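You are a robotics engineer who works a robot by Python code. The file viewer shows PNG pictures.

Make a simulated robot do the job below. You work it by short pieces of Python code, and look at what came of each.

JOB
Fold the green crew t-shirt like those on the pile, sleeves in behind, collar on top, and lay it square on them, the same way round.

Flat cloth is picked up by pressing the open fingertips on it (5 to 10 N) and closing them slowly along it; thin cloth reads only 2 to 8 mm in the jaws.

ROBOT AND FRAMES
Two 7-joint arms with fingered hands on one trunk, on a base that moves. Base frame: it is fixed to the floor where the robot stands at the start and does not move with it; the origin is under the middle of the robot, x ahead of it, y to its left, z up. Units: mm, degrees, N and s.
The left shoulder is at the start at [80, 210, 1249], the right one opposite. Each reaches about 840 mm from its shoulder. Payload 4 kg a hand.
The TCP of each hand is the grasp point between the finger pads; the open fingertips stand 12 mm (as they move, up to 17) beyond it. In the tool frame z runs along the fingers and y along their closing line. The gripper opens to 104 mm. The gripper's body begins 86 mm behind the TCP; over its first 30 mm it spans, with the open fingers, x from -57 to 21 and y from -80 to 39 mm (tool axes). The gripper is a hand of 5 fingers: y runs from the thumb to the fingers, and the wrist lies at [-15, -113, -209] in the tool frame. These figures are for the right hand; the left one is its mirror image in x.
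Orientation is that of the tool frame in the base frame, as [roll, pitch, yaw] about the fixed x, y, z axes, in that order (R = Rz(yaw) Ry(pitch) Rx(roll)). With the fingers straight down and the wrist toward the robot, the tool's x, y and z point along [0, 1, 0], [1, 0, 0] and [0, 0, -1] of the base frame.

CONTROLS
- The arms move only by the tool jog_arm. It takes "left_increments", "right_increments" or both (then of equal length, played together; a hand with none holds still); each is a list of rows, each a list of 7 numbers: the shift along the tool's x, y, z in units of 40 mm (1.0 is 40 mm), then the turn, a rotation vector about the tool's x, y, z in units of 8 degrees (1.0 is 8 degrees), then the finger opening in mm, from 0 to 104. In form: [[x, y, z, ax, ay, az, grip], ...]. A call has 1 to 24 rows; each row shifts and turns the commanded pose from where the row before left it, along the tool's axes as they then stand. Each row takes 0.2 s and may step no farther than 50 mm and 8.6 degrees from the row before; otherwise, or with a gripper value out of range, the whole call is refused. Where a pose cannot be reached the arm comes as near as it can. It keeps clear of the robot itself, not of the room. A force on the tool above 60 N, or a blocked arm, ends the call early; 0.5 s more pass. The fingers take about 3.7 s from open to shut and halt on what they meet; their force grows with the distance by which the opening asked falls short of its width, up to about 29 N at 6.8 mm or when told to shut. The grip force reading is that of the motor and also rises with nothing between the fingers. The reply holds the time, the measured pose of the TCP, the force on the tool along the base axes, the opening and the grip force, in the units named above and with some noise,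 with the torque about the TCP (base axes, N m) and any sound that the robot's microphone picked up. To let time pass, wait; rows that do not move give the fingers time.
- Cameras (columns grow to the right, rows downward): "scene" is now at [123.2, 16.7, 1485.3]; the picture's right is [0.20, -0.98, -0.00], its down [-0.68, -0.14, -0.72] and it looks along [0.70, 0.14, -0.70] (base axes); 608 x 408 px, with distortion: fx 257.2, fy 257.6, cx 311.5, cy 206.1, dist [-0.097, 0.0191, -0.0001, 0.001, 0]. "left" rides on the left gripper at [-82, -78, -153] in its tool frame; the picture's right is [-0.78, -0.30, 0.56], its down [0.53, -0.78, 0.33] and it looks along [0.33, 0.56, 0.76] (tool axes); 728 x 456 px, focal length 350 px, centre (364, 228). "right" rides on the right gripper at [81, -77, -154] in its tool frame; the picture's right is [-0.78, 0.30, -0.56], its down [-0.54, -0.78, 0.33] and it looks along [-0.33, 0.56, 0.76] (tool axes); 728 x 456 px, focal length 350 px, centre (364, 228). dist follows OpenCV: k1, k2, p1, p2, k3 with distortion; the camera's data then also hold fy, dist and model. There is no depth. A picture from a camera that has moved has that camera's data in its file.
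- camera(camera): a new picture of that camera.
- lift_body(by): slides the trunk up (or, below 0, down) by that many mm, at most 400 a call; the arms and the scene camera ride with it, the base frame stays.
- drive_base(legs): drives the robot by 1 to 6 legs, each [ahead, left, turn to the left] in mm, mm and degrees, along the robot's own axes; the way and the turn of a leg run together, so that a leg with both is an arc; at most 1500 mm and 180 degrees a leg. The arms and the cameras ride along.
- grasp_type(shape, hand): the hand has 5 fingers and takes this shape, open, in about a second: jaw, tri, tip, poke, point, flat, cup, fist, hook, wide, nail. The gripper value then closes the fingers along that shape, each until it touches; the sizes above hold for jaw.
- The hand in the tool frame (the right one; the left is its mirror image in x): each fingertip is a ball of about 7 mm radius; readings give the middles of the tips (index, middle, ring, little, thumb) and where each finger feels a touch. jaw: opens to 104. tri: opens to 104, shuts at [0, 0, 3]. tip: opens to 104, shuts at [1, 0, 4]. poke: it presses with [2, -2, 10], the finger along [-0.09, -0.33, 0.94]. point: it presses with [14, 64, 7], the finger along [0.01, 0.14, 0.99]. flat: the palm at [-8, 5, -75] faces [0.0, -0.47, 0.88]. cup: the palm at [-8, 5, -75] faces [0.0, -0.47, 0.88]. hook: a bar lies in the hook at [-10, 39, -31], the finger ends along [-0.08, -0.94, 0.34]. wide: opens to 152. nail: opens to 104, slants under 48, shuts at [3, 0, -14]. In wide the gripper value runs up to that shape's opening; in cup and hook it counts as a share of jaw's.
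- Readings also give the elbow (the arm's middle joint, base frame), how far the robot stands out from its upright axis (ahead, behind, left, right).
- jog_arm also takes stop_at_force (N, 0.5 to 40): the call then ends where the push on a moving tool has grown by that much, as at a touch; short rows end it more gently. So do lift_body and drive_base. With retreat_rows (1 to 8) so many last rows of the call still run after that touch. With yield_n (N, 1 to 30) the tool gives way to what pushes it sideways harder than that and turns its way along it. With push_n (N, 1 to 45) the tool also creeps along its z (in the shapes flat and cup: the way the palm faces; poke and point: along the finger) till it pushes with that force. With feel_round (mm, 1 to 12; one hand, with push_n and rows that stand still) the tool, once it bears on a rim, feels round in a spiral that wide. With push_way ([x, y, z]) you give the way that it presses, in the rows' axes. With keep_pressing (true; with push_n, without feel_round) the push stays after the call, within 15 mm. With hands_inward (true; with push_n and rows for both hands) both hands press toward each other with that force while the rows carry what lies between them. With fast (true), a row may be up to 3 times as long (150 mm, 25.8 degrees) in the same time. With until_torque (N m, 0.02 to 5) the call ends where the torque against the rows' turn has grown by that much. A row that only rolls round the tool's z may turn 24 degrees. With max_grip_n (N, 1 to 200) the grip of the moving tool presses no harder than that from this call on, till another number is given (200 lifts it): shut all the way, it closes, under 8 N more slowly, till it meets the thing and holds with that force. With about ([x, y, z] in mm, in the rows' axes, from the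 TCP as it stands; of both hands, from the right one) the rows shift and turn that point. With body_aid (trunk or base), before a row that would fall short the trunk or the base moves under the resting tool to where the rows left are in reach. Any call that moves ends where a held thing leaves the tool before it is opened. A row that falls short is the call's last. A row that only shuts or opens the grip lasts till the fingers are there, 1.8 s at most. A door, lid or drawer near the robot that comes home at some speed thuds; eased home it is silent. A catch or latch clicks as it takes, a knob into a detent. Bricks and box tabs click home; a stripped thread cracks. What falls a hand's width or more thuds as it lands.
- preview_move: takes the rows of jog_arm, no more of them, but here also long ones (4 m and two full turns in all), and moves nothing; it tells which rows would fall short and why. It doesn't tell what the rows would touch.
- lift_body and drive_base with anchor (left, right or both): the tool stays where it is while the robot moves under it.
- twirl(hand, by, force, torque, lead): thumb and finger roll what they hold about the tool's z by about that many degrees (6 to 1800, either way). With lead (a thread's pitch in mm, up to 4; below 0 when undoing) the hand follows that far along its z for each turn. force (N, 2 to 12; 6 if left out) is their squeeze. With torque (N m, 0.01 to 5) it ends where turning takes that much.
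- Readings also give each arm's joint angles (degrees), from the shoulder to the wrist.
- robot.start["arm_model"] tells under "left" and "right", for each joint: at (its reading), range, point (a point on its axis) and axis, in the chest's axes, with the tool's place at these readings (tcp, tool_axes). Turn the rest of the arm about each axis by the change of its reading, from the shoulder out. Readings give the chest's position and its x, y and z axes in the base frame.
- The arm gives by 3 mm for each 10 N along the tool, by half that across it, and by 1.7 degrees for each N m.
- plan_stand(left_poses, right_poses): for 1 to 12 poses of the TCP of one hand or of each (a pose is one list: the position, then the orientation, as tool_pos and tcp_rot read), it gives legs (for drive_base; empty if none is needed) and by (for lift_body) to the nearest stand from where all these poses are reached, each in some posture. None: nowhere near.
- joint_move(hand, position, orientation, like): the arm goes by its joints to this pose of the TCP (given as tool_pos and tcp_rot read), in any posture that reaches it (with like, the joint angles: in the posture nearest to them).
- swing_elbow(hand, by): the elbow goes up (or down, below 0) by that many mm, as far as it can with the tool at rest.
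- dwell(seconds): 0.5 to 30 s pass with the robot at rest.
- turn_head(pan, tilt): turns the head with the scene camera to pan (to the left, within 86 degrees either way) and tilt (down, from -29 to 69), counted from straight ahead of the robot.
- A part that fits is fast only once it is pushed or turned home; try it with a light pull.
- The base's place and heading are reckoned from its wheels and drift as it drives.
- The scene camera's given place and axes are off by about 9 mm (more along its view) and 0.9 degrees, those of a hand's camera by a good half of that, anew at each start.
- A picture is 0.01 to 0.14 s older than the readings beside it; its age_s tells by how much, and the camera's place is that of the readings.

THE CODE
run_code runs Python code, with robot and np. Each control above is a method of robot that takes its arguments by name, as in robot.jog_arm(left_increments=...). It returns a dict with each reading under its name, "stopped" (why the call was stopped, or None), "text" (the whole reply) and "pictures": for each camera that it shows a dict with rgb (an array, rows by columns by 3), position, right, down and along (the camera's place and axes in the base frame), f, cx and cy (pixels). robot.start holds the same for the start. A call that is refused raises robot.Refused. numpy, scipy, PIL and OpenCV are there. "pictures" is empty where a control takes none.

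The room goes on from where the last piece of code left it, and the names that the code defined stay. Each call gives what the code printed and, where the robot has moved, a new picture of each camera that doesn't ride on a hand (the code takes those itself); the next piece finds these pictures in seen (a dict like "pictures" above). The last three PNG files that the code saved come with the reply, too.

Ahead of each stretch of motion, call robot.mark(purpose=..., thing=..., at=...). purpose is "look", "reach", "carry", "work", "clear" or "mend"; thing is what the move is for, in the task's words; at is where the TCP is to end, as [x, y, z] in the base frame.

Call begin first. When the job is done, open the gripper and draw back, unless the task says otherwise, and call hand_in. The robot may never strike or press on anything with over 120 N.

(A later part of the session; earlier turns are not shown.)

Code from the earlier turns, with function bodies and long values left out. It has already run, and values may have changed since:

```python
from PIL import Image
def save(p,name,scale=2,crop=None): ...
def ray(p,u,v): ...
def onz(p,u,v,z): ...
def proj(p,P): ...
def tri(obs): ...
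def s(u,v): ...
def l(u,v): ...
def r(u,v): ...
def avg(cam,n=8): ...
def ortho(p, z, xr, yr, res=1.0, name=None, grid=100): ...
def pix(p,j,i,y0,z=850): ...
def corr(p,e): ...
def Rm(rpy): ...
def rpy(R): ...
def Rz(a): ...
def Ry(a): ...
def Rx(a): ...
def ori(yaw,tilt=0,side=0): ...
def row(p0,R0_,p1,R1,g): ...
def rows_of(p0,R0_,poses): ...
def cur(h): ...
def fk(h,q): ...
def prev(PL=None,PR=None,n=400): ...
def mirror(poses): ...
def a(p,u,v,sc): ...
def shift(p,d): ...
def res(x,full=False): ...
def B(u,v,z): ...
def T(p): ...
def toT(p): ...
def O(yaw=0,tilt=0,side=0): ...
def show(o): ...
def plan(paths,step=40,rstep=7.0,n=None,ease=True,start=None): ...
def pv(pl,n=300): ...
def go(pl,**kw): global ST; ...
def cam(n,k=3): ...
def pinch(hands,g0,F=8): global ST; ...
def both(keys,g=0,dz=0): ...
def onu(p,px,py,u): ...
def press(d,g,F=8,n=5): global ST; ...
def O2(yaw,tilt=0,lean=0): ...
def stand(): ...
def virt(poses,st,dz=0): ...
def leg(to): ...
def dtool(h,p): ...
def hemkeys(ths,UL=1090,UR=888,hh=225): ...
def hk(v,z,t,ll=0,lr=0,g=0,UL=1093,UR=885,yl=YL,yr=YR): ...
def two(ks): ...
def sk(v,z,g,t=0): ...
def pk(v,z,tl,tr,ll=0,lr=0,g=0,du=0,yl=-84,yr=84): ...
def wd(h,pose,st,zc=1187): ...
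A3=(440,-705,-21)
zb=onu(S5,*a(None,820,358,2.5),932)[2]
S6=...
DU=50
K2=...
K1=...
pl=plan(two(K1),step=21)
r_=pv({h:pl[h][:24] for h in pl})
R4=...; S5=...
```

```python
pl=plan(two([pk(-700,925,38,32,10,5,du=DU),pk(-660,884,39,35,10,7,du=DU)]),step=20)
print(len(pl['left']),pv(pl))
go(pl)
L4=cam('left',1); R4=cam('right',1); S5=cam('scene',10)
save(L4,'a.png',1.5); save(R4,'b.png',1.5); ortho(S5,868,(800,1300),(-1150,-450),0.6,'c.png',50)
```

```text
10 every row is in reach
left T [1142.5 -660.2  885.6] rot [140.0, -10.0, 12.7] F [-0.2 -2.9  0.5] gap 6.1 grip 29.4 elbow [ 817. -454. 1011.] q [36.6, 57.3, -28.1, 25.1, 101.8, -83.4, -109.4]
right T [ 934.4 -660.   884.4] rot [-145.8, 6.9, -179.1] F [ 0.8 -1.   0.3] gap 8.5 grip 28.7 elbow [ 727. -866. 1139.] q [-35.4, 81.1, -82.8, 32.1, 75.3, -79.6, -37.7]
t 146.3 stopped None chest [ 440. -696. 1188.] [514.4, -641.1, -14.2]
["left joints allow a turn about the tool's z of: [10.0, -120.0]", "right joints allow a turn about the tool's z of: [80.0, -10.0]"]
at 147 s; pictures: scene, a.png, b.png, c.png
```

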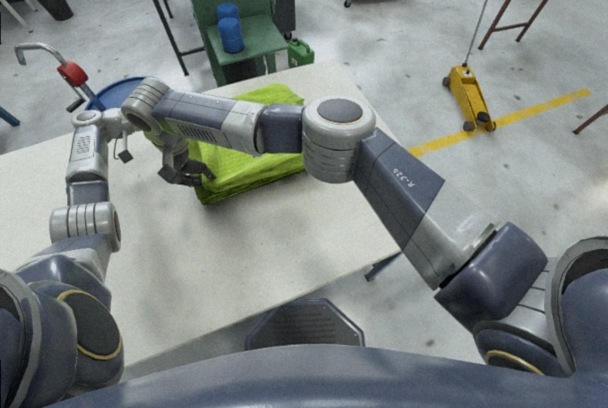

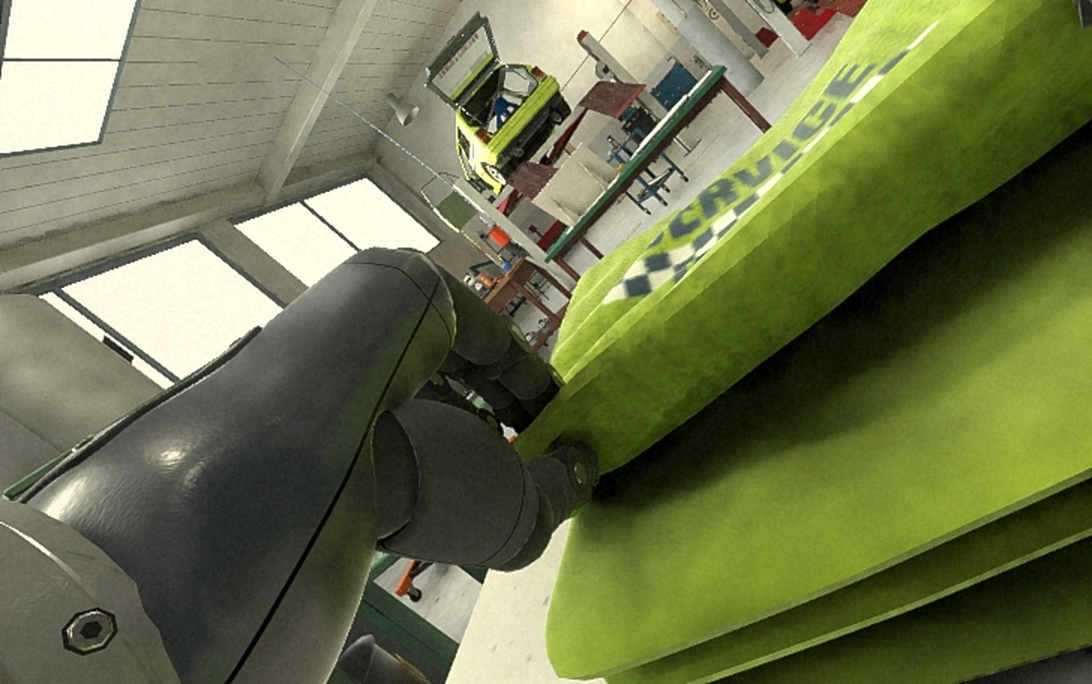

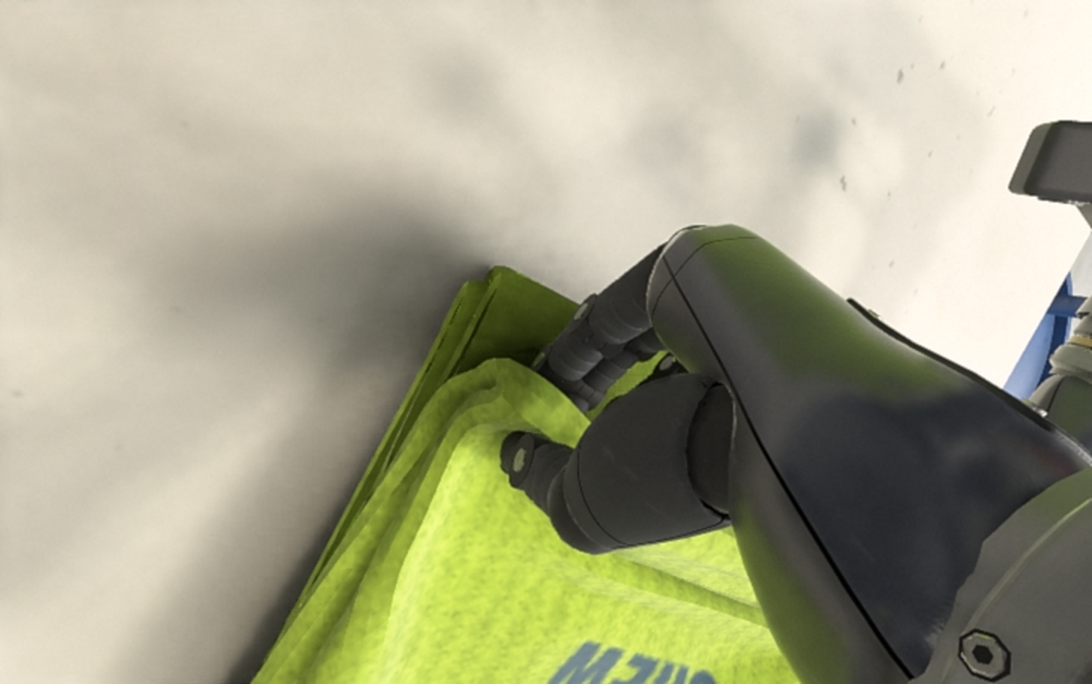

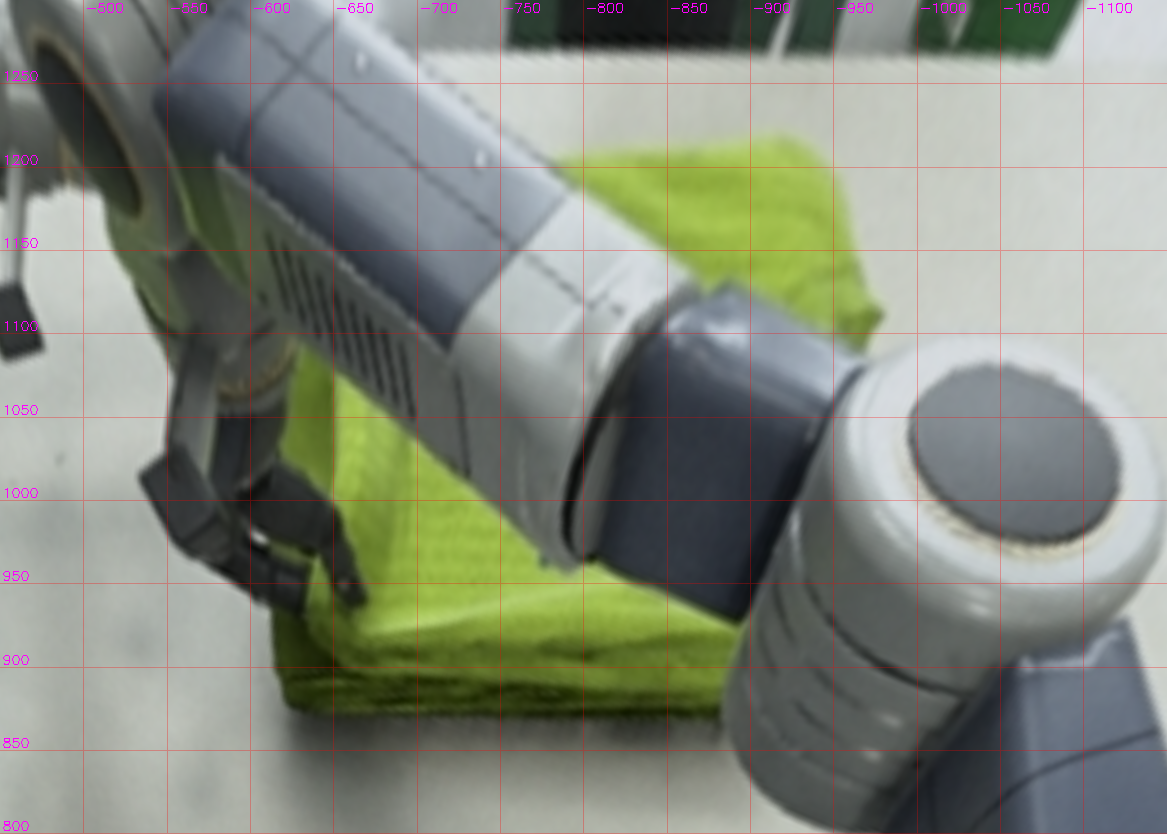

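```python
DU=48
pl=plan(two([pk(-635,875,40,37,10,8,du=DU)]),n=4)
ex=two([pk(-635,876,40,37,10,8,g=14,du=DU),pk(-635,877,40,37,10,8,g=20,du=DU),pk(-634,878,40,37,10,8,g=25,du=DU),pk(-633,879,40,37,10,8,g=30,du=DU)])
pl={h:pl[h]+ex[h] for h in pl}
print(pv(pl))
go(pl)
L4=cam('left',1); R4=cam('right',1); S5=cam('scene',10)
save(L4,'a.png',1.5); save(R4,'b.png',1.5); ortho(S5,868,(800,1300),(-1150,-450),0.6,'c.png',50)
```

```text
every row is in reach
left T [1139.8 -633.6  878.4] rot [139.2, -10.1, 12.8] F [ 1.  -1.5 -1. ] gap 21.8 grip 1.8 elbow [ 818. -446. 1016.] q [38.2, 58.5, -27.0, 20.4, 101.8, -86.8, -113.2]
right T [ 933.  -631.5  879.8] rot [-144.0, 8.0, -179.7] F [0.  0.9 3.7] gap 29.8 grip 0.0 elbow [ 716. -824. 1141.] q [-43.7, 81.5, -82.7, 22.0, 74.3, -78.8, -38.3]
t 149.6 stopped None chest [ 439. -695. 1188.] [514.4, -641.1, -14.2]
["left joints allow a turn about the tool's z of: [10.0, -110.0]", "right joints allow a turn about the tool's z of: [70.0, -10.0]"]
at 153 s; pictures: scene, a.png, b.png, c.png
```

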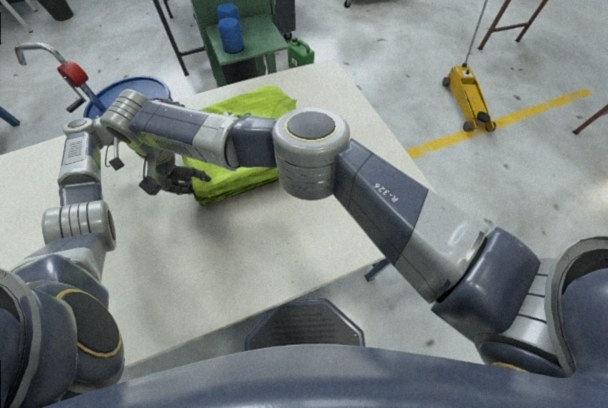

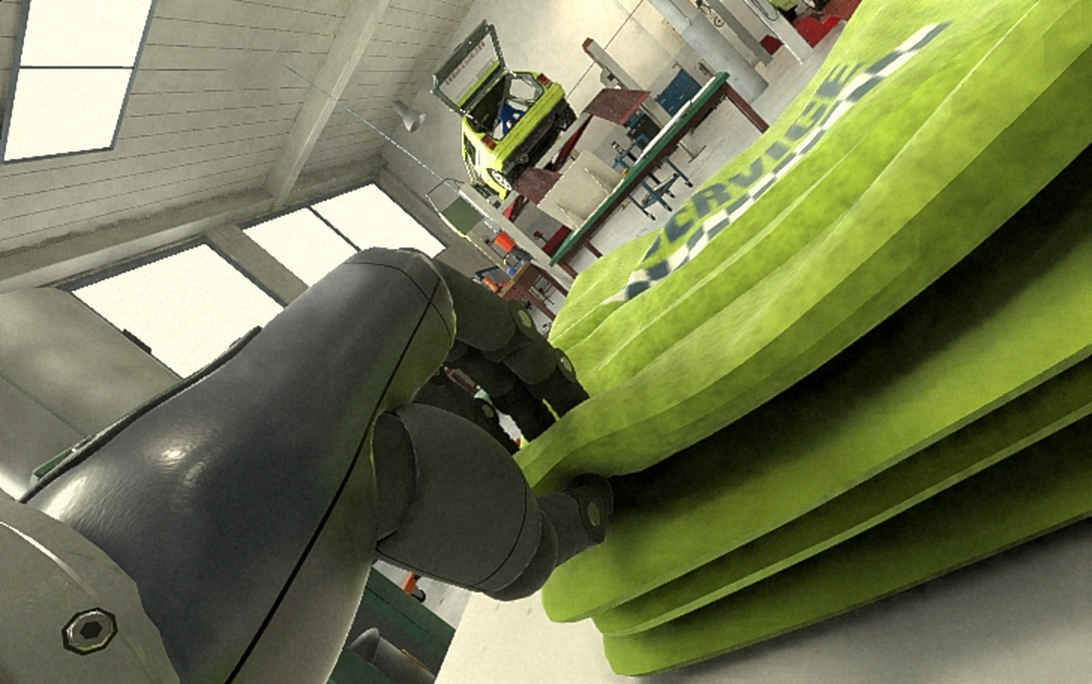

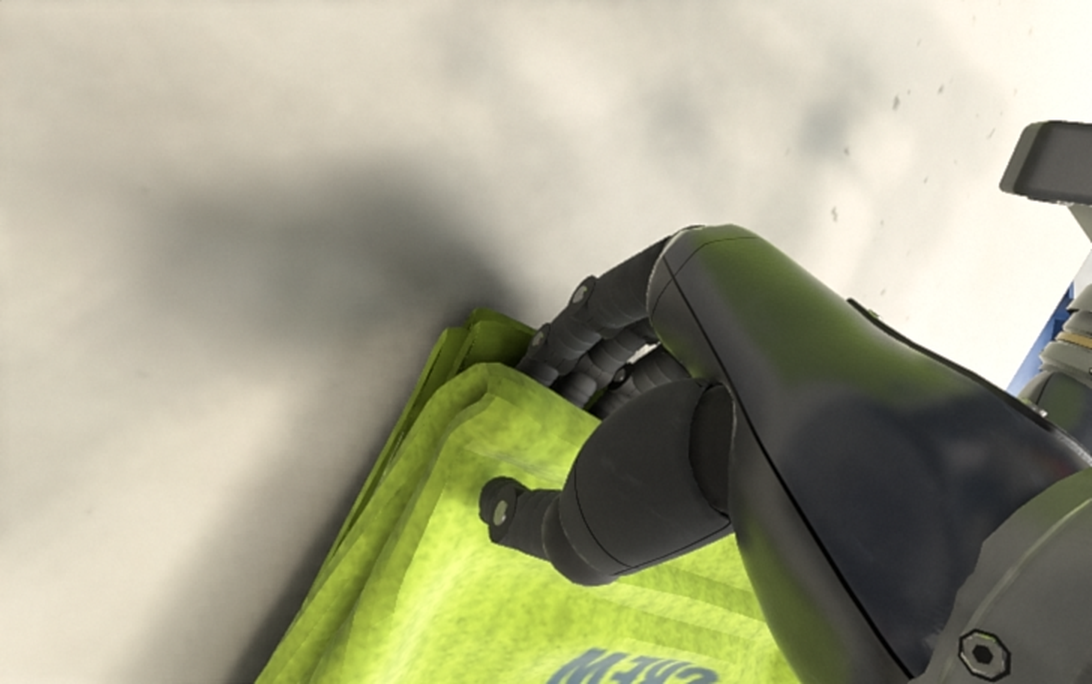

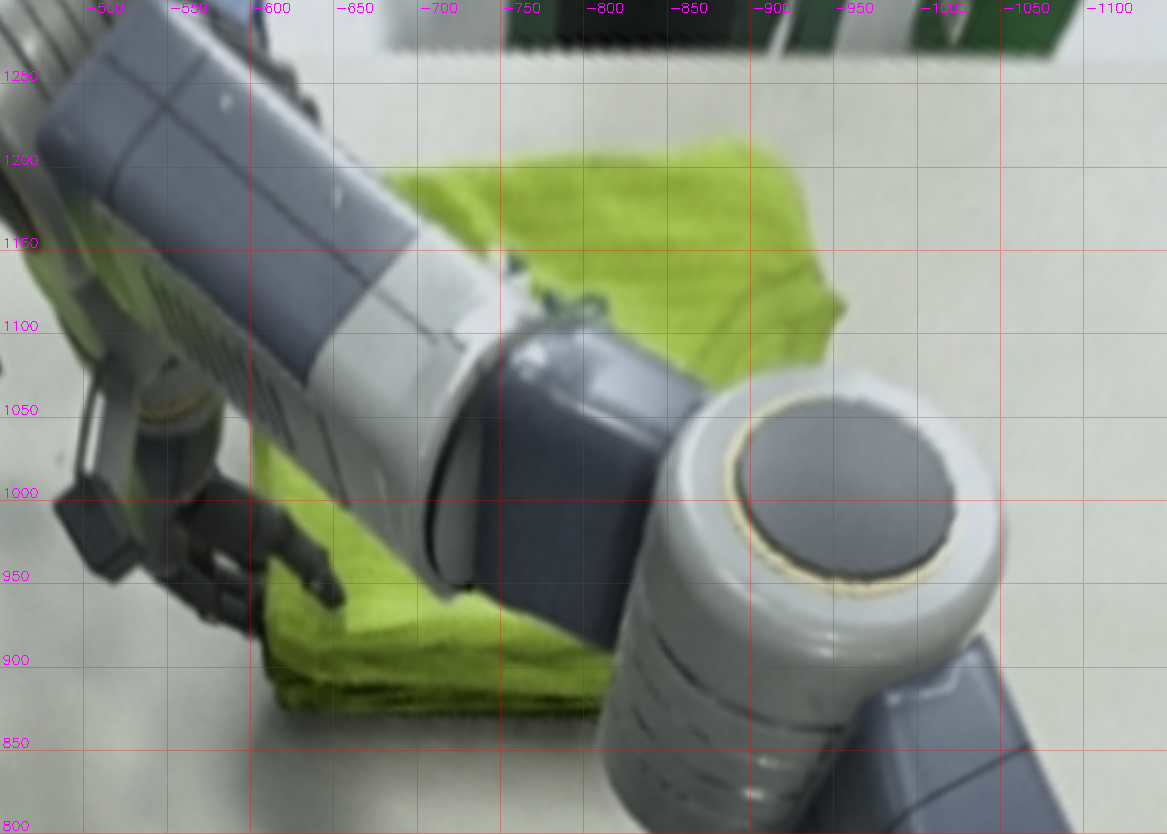

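```python
kl=[pk(-629,884,40,37,10,8,g=30,du=DU)[0],pk(-592,908,36,30,10,8,g=38,du=DU)[0],pk(-570,945,28,20,10,8,g=46,du=DU-10)[0],(B(1060,-520,985),O2(-72,12,6),60),(B(980,-470,1000),O2(-55,0,0),75)]
kr=[pk(-628,885,40,37,10,8,g=32,du=DU)[1],pk(-592,909,36,30,10,8,g=38,du=DU)[1],pk(-580,950,28,20,10,8,g=46,du=DU-25)[1],(B(830,-680,985),O2(62,-6,4),60),(B(800,-850,1000),O2(35,0,0),75)]
p1=plan({'left':kl[:3],'right':kr[:3]},step=16,rstep=4,ease=False)
p2=plan({'left':kl[3:],'right':kr[3:]},step=36,rstep=7,start={h:p1[h][-1] for h in p1})
pl={h:p1[h]+p2[h] for h in p1}
r_=pv(pl); print(len(pl['left']),r_)
if 'every row' in r_:
    robot.mark(purpose='clear',thing='green crew t-shirt',at=list(kl[-1][0]))
    go(pl)
    L4=cam('left',2); R4=cam('right',2); S5=cam('scene',12)
    save(L4,'a.png',1.5); save(S5,'b.png',7,(160,65,350,220)); ortho(S5,868,(800,1300),(-1150,-450),0.6,'c.png',50)
```

```text
18 every row is in reach
left T [ 980.8 -468.4  999.5] rot [-179.9, 0.1, 41.6] F [ 0.9 -2.  -0.9] gap 73.3 grip 0.1 elbow [ 710. -327. 1004.] q [75.8, 55.0, -42.0, 94.6, 73.7, -102.5, -35.3]
right T [ 798.9 -851.1 1000.2] rot [-179.9, 0.3, 131.4] F [0.6 0.2 0.1] gap 75.5 grip 0.1 elbow [  576. -1167.  1090.] q [35.5, 72.1, -72.8, 117.6, 67.6, -78.5, 20.2]
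t 161.5 stopped None chest [ 438. -696. 1188.] [514.4, -641.1, -14.2]
["left joints allow a turn about the tool's z of: [110.0, -150.0]", "right joints allow a turn about the tool's z of: [140.0, -190.0]"]
at 162 s; pictures: scene, a.png, b.png, c.png
```

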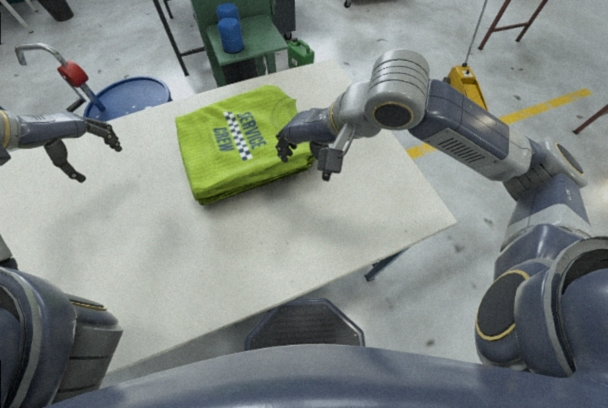

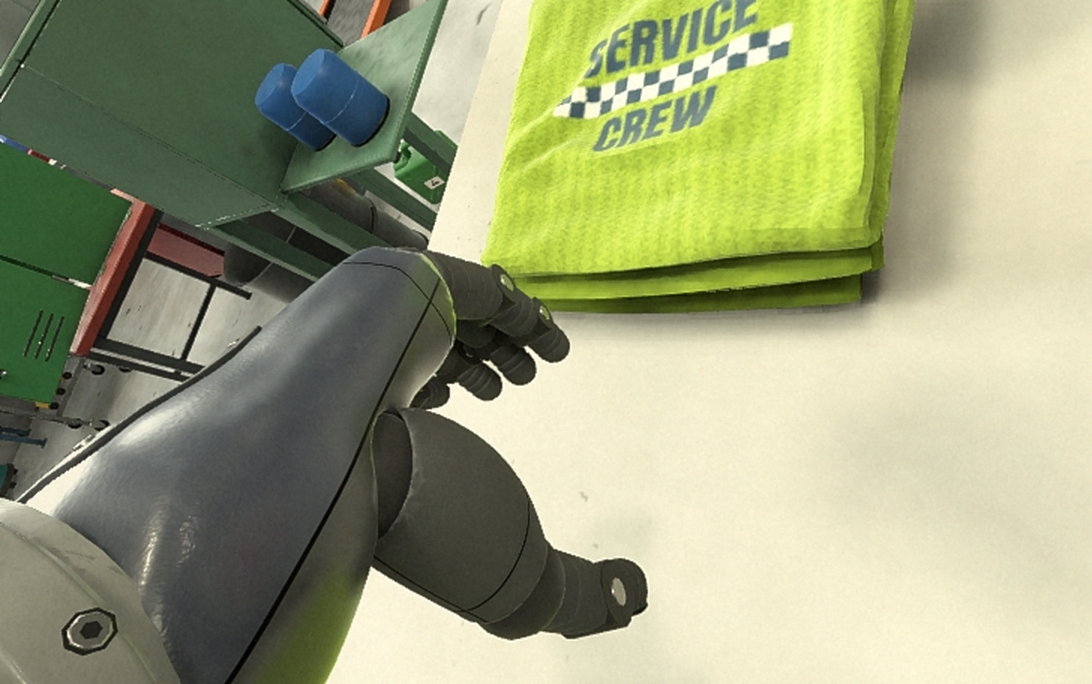

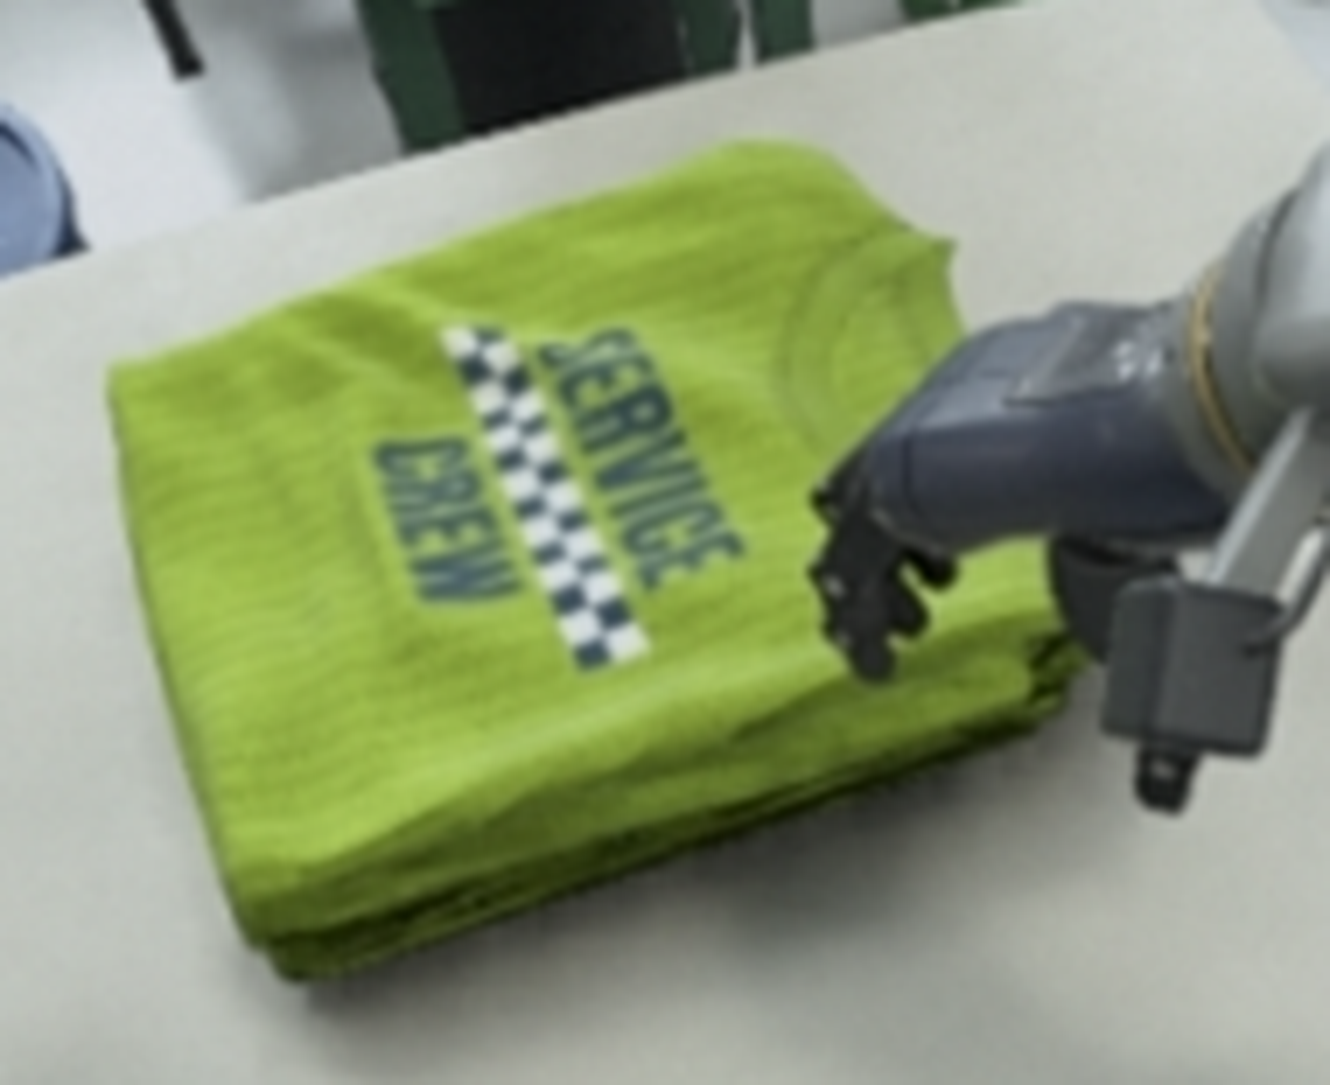

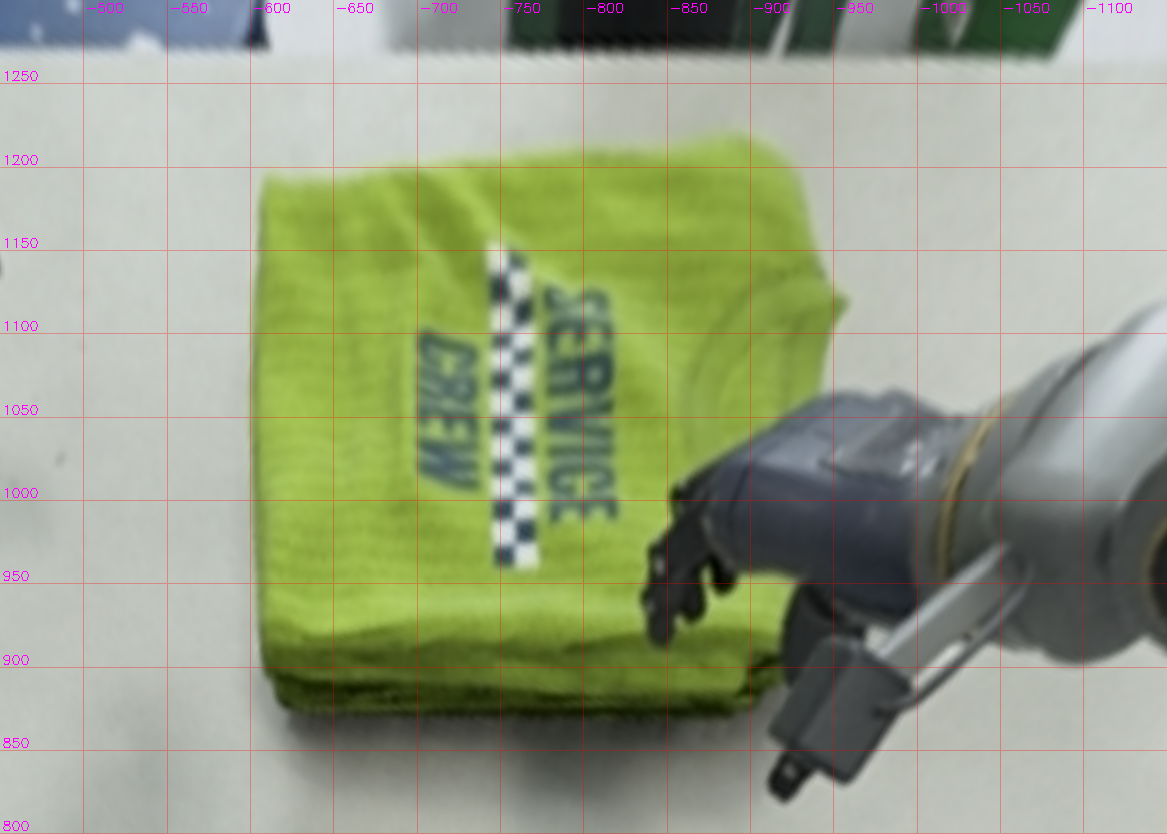

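```python
def sp(u,v): return (S5,*proj(S5,[u,v,868])[0])
print('checker near/left',tri([sp(958,-747),(L4,*a(None,788,55,1.5))]))
print('checker near/right',tri([sp(959,-772),(L4,*a(None,793,23,1.5))]))
print('checker far/left',tri([sp(1154,-741),(L4,*a(None,552,115,1.5))]))
print('W end',tri([sp(1006,-704),(L4,*a(None,707,128,1.5))]))
print('far fold corner',tri([sp(1193,-608),(L4,*a(None,482,264,1.5))]))
save(R4,'a.png',1.5)
ims=[ortho(p,z,(850,1250),(-1000,-560),0.6,None,50) for p,z in ((S6,852),(S5,882))]
Image.fromarray(np.hstack(ims)).save('c.png')
ims=[ortho(p,882,(850,1250),(-1000,-560),0.6,None,50) for p in (L4,R4)]
Image.fromarray(np.hstack(ims)).save('b.png')
```

```text
checker near/left (array([ 955.9, -747. ,  870.7]), [0.1, 0.1])
checker near/right (array([ 955. , -771.5,  872.4]), [0.4, 0.4])
checker far/left (array([1133.1, -740.9,  886.6]), [0.7, 0.7])
W end (array([1003.8, -704.2,  870.6]), [0.1, 0.1])
far fold corner (array([1175.5, -611.3,  881.9]), [0.1, 0.1])
at 162 s; pictures: a.png, c.png, b.png
```

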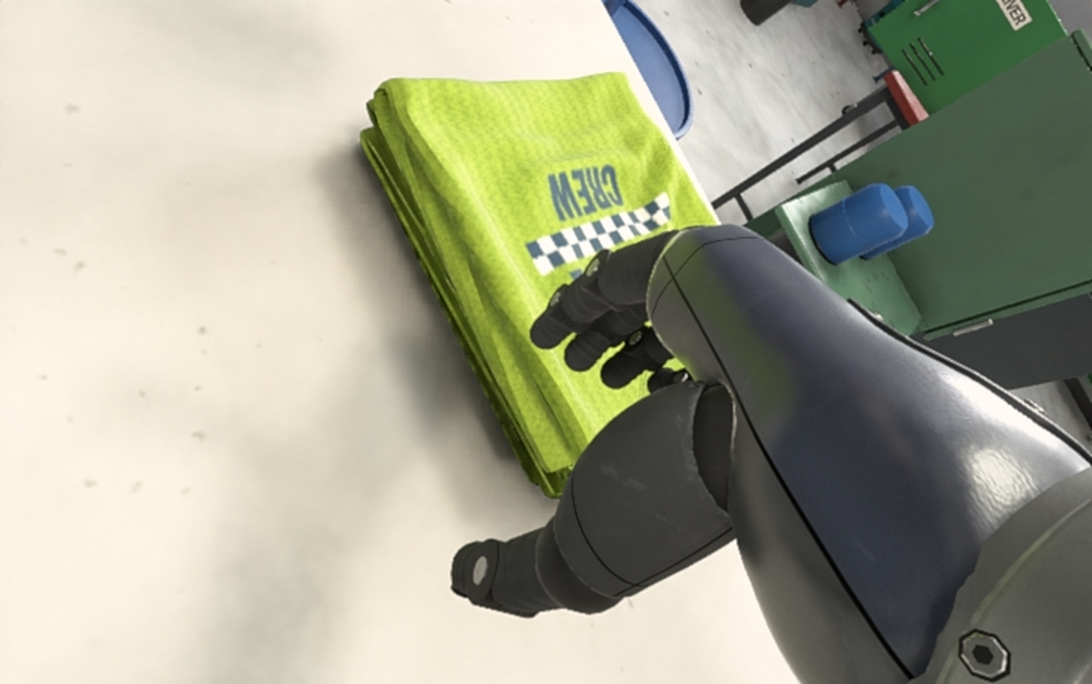

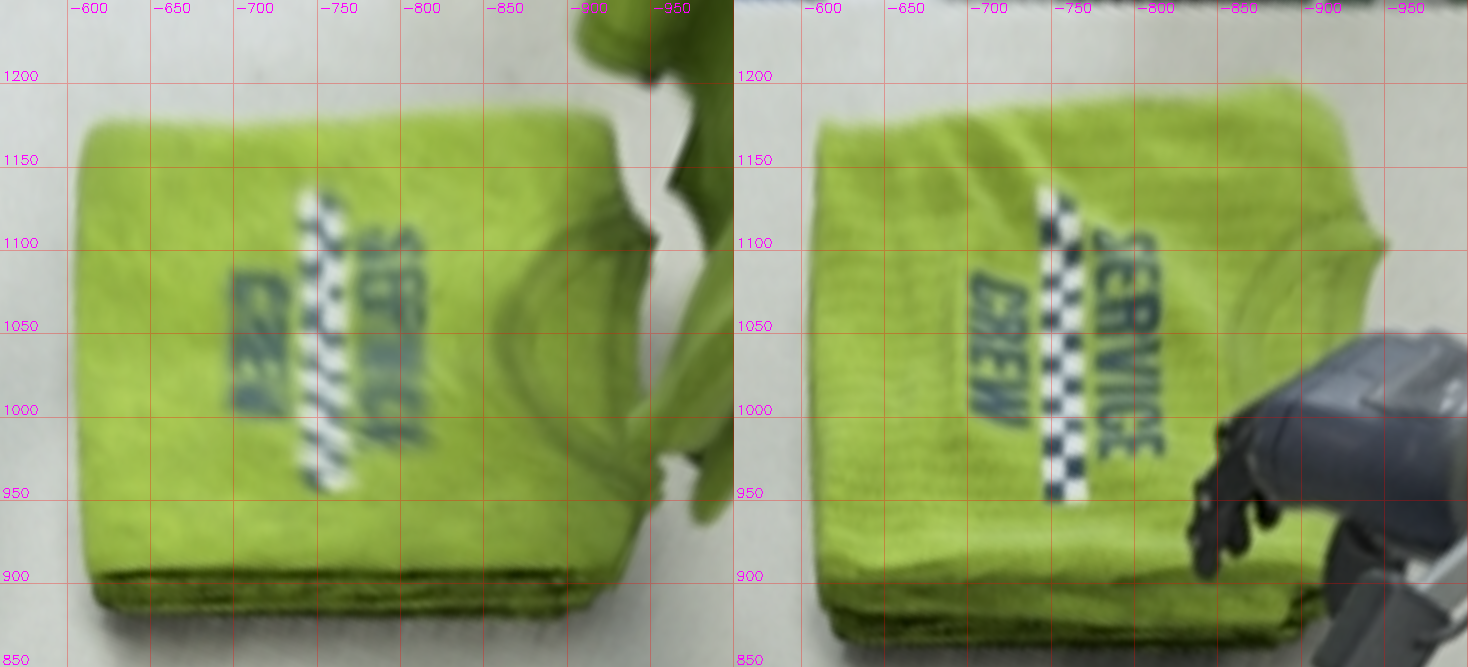

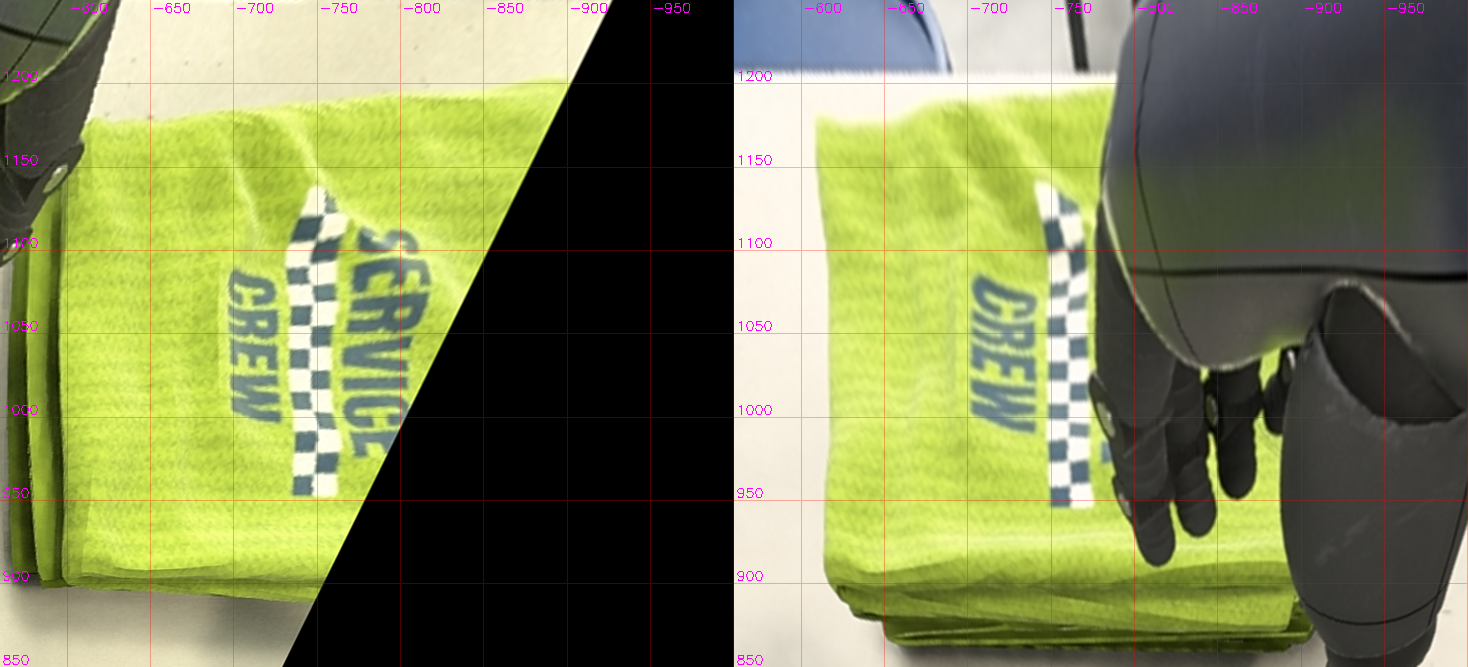

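```python
pl=plan({'left':[(B(900,-440,1020),O2(-40),104)],'right':[(B(740,-1060,1020),O2(15),104)]},step=34)
r_=pv(pl); print(len(pl['left']),r_)
if 'every row' in r_:
    robot.mark(purpose='clear',thing='green crew t-shirt',at=list(B(740,-1060,1020)))
    go(pl)
    L4=cam('left',2); R4=cam('right',3); S5=cam('scene',12)
    save(R4,'a.png',1.5); save(S5,'b.png',7,(160,65,350,220))
    ims=[ortho(p,z,(850,1250),(-1000,-560),0.6,None,50) for p,z in ((S6,852),(S5,877))]
    Image.fromarray(np.hstack(ims)).save('c.png')
```

```text
9 every row is in reach
left T [ 899.2 -439.6 1019. ] rot [179.7, -0.2, 56.0] F [ 1.8 -0.4 -2.1] gap 101.9 grip 0.1 elbow [ 645. -313.  987.] q [92.1, 50.7, -42.1, 113.7, 76.0, -107.4, -21.0]
right T [  740.9 -1059.6  1018.6] rot [-179.7, 0.0, 111.5] F [-0.9  0.1 -0.6] gap 94.4 grip 0.1 elbow [  398. -1193.  1066.] q [73.2, 67.5, -64.4, 118.4, 79.3, -85.4, 1.1]
t 164.4 stopped None chest [ 437. -696. 1189.] [514.4, -641.1, -14.2]
["left joints allow a turn about the tool's z of: [120.0, -120.0]", "right joints allow a turn about the tool's z of: [110.0, -150.0]"]
at 169 s; pictures: scene, a.png, b.png, c.png
```

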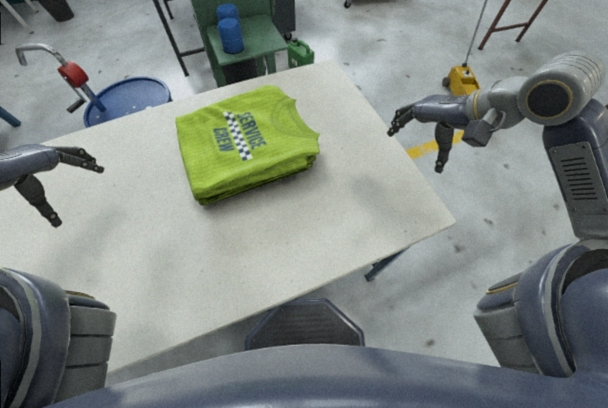

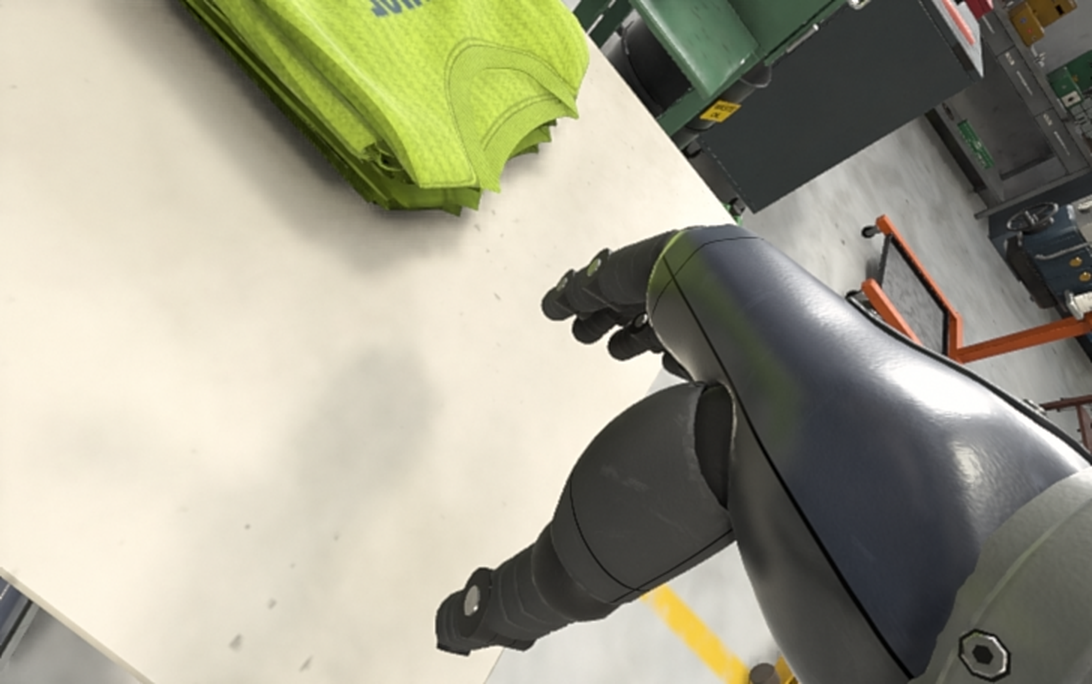

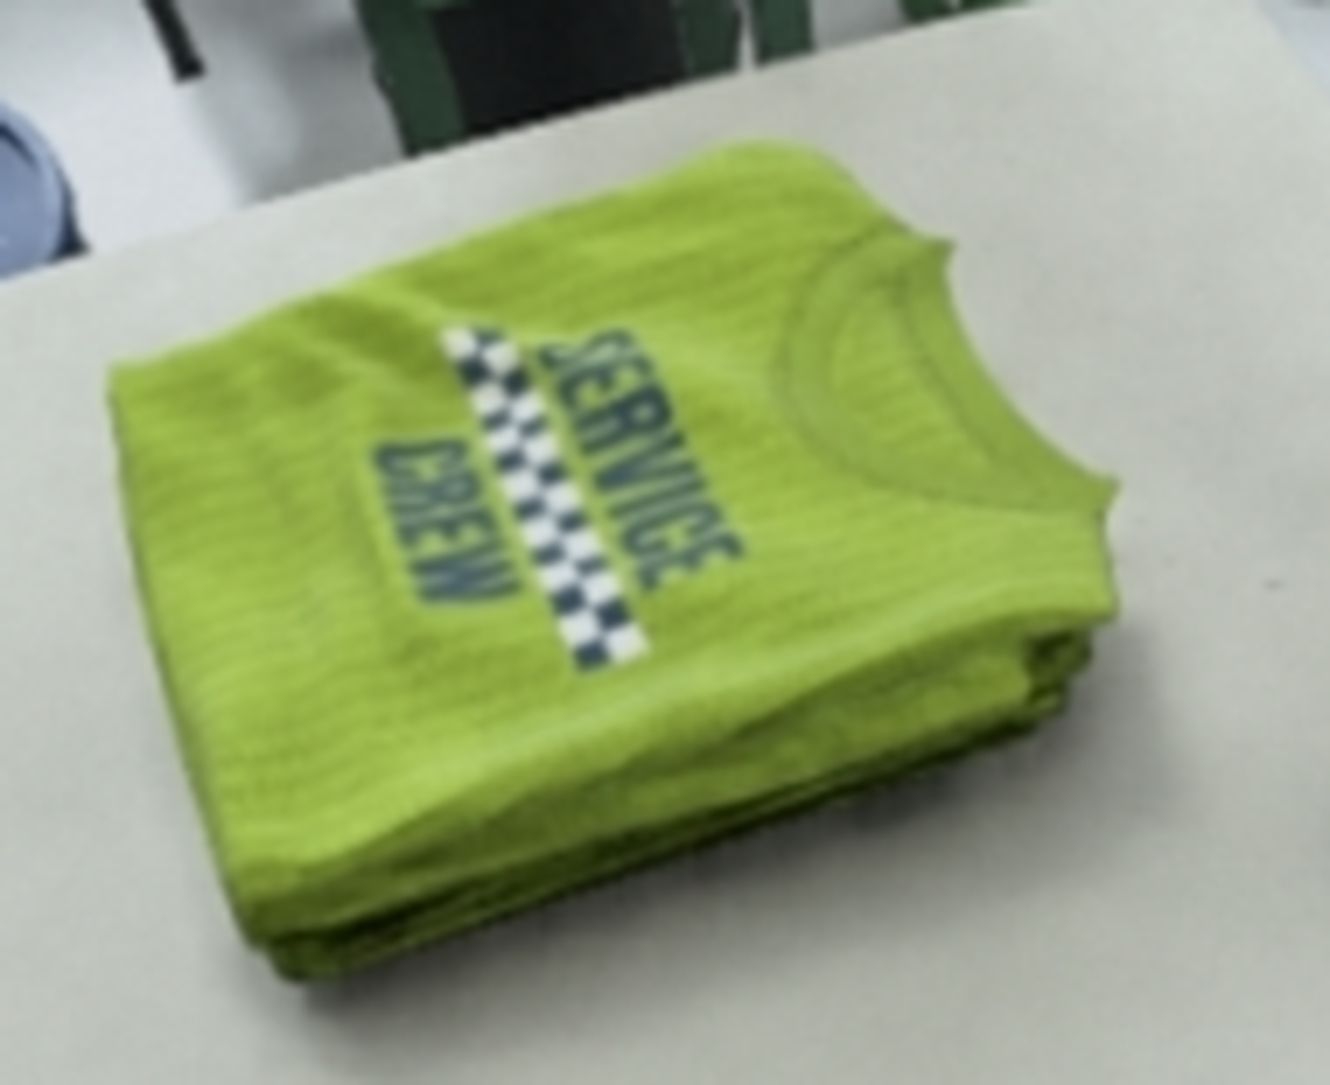

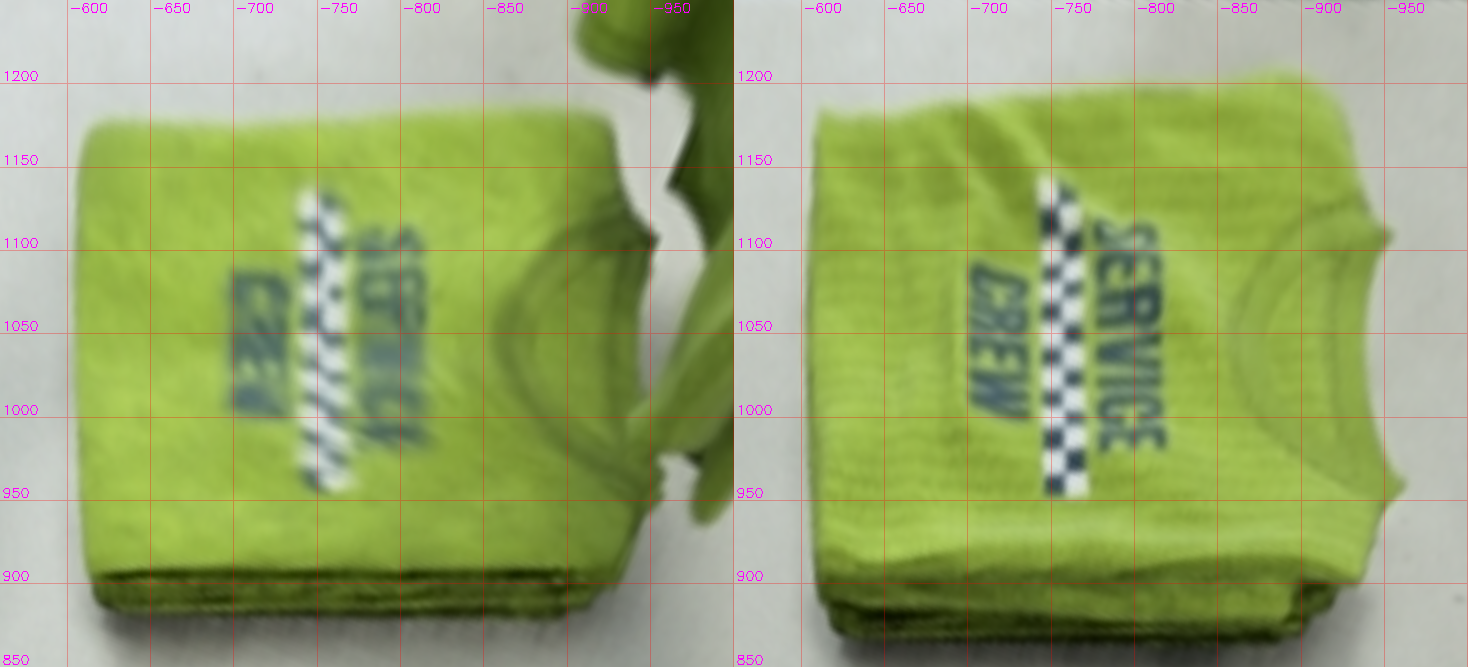

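```python
def sq(x,y): return (S5,160+(x+.5)/7-.5,65+(y+.5)/7-.5)
print('near tip',tri([sq(1120,482),(R4,*a(None,500,192,1.5))]))
print('far tip',tri([sq(955,241),(R4,*a(None,578,118,1.5))]))
print('near shoulder',tri([sq(1117,615),(R4,*a(None,420,187,1.5))]))
print('far shoulder',tri([sq(820,150),(R4,*a(None,586,42,1.5))]))
ims=[ortho(p,805,(860,1000),(-980,-560),0.35,None,50) for p in (S6,S5)]
Image.fromarray(np.vstack(ims)).save('c.png')
```

```text
near tip (array([ 973.3, -971.1,  858.9]), [0.3, 0.3])
far tip (array([1128.3, -963.3,  859.4]), [0.5, 0.5])
near shoulder (array([ 900.8, -935.7,  874.4]), [1.0, 1.0])
far shoulder (array([1161.9, -916.6,  897.5]), [0.1, 0.1])
at 169 s; pictures: c.png
```

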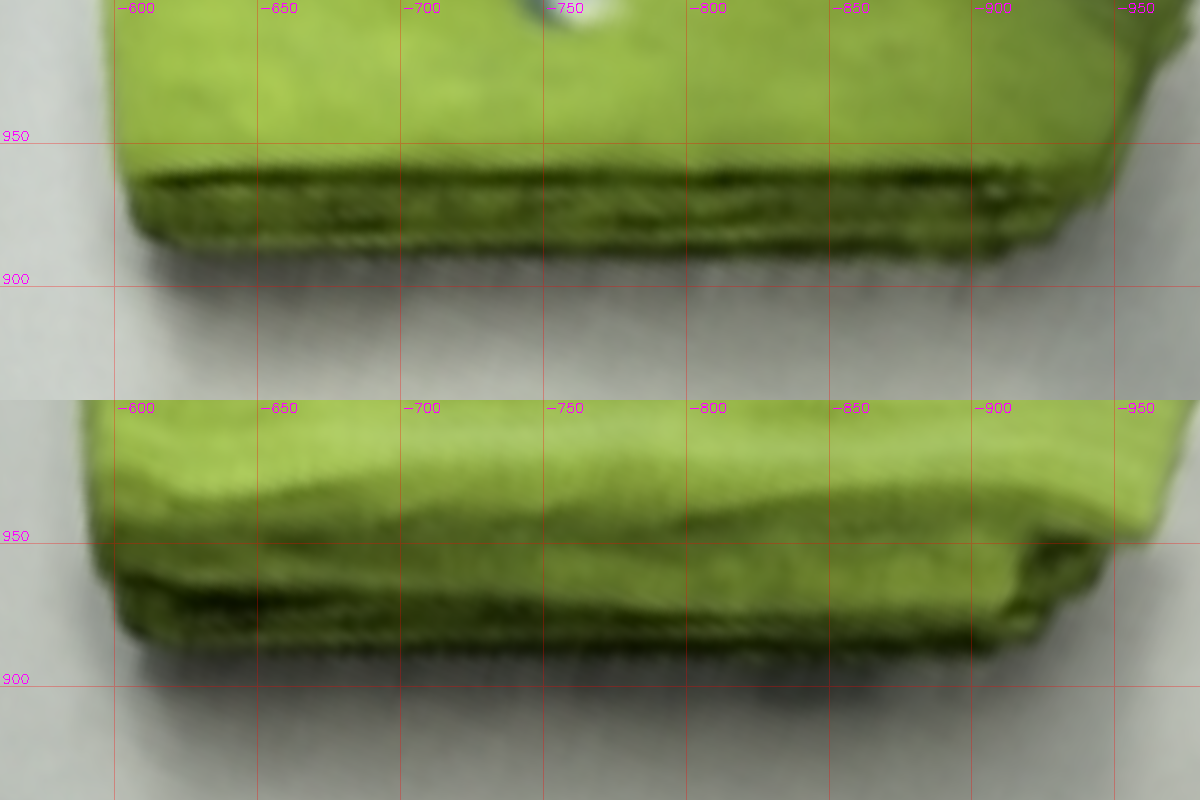

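Request:
hand_in()

```text
Handed in.
```

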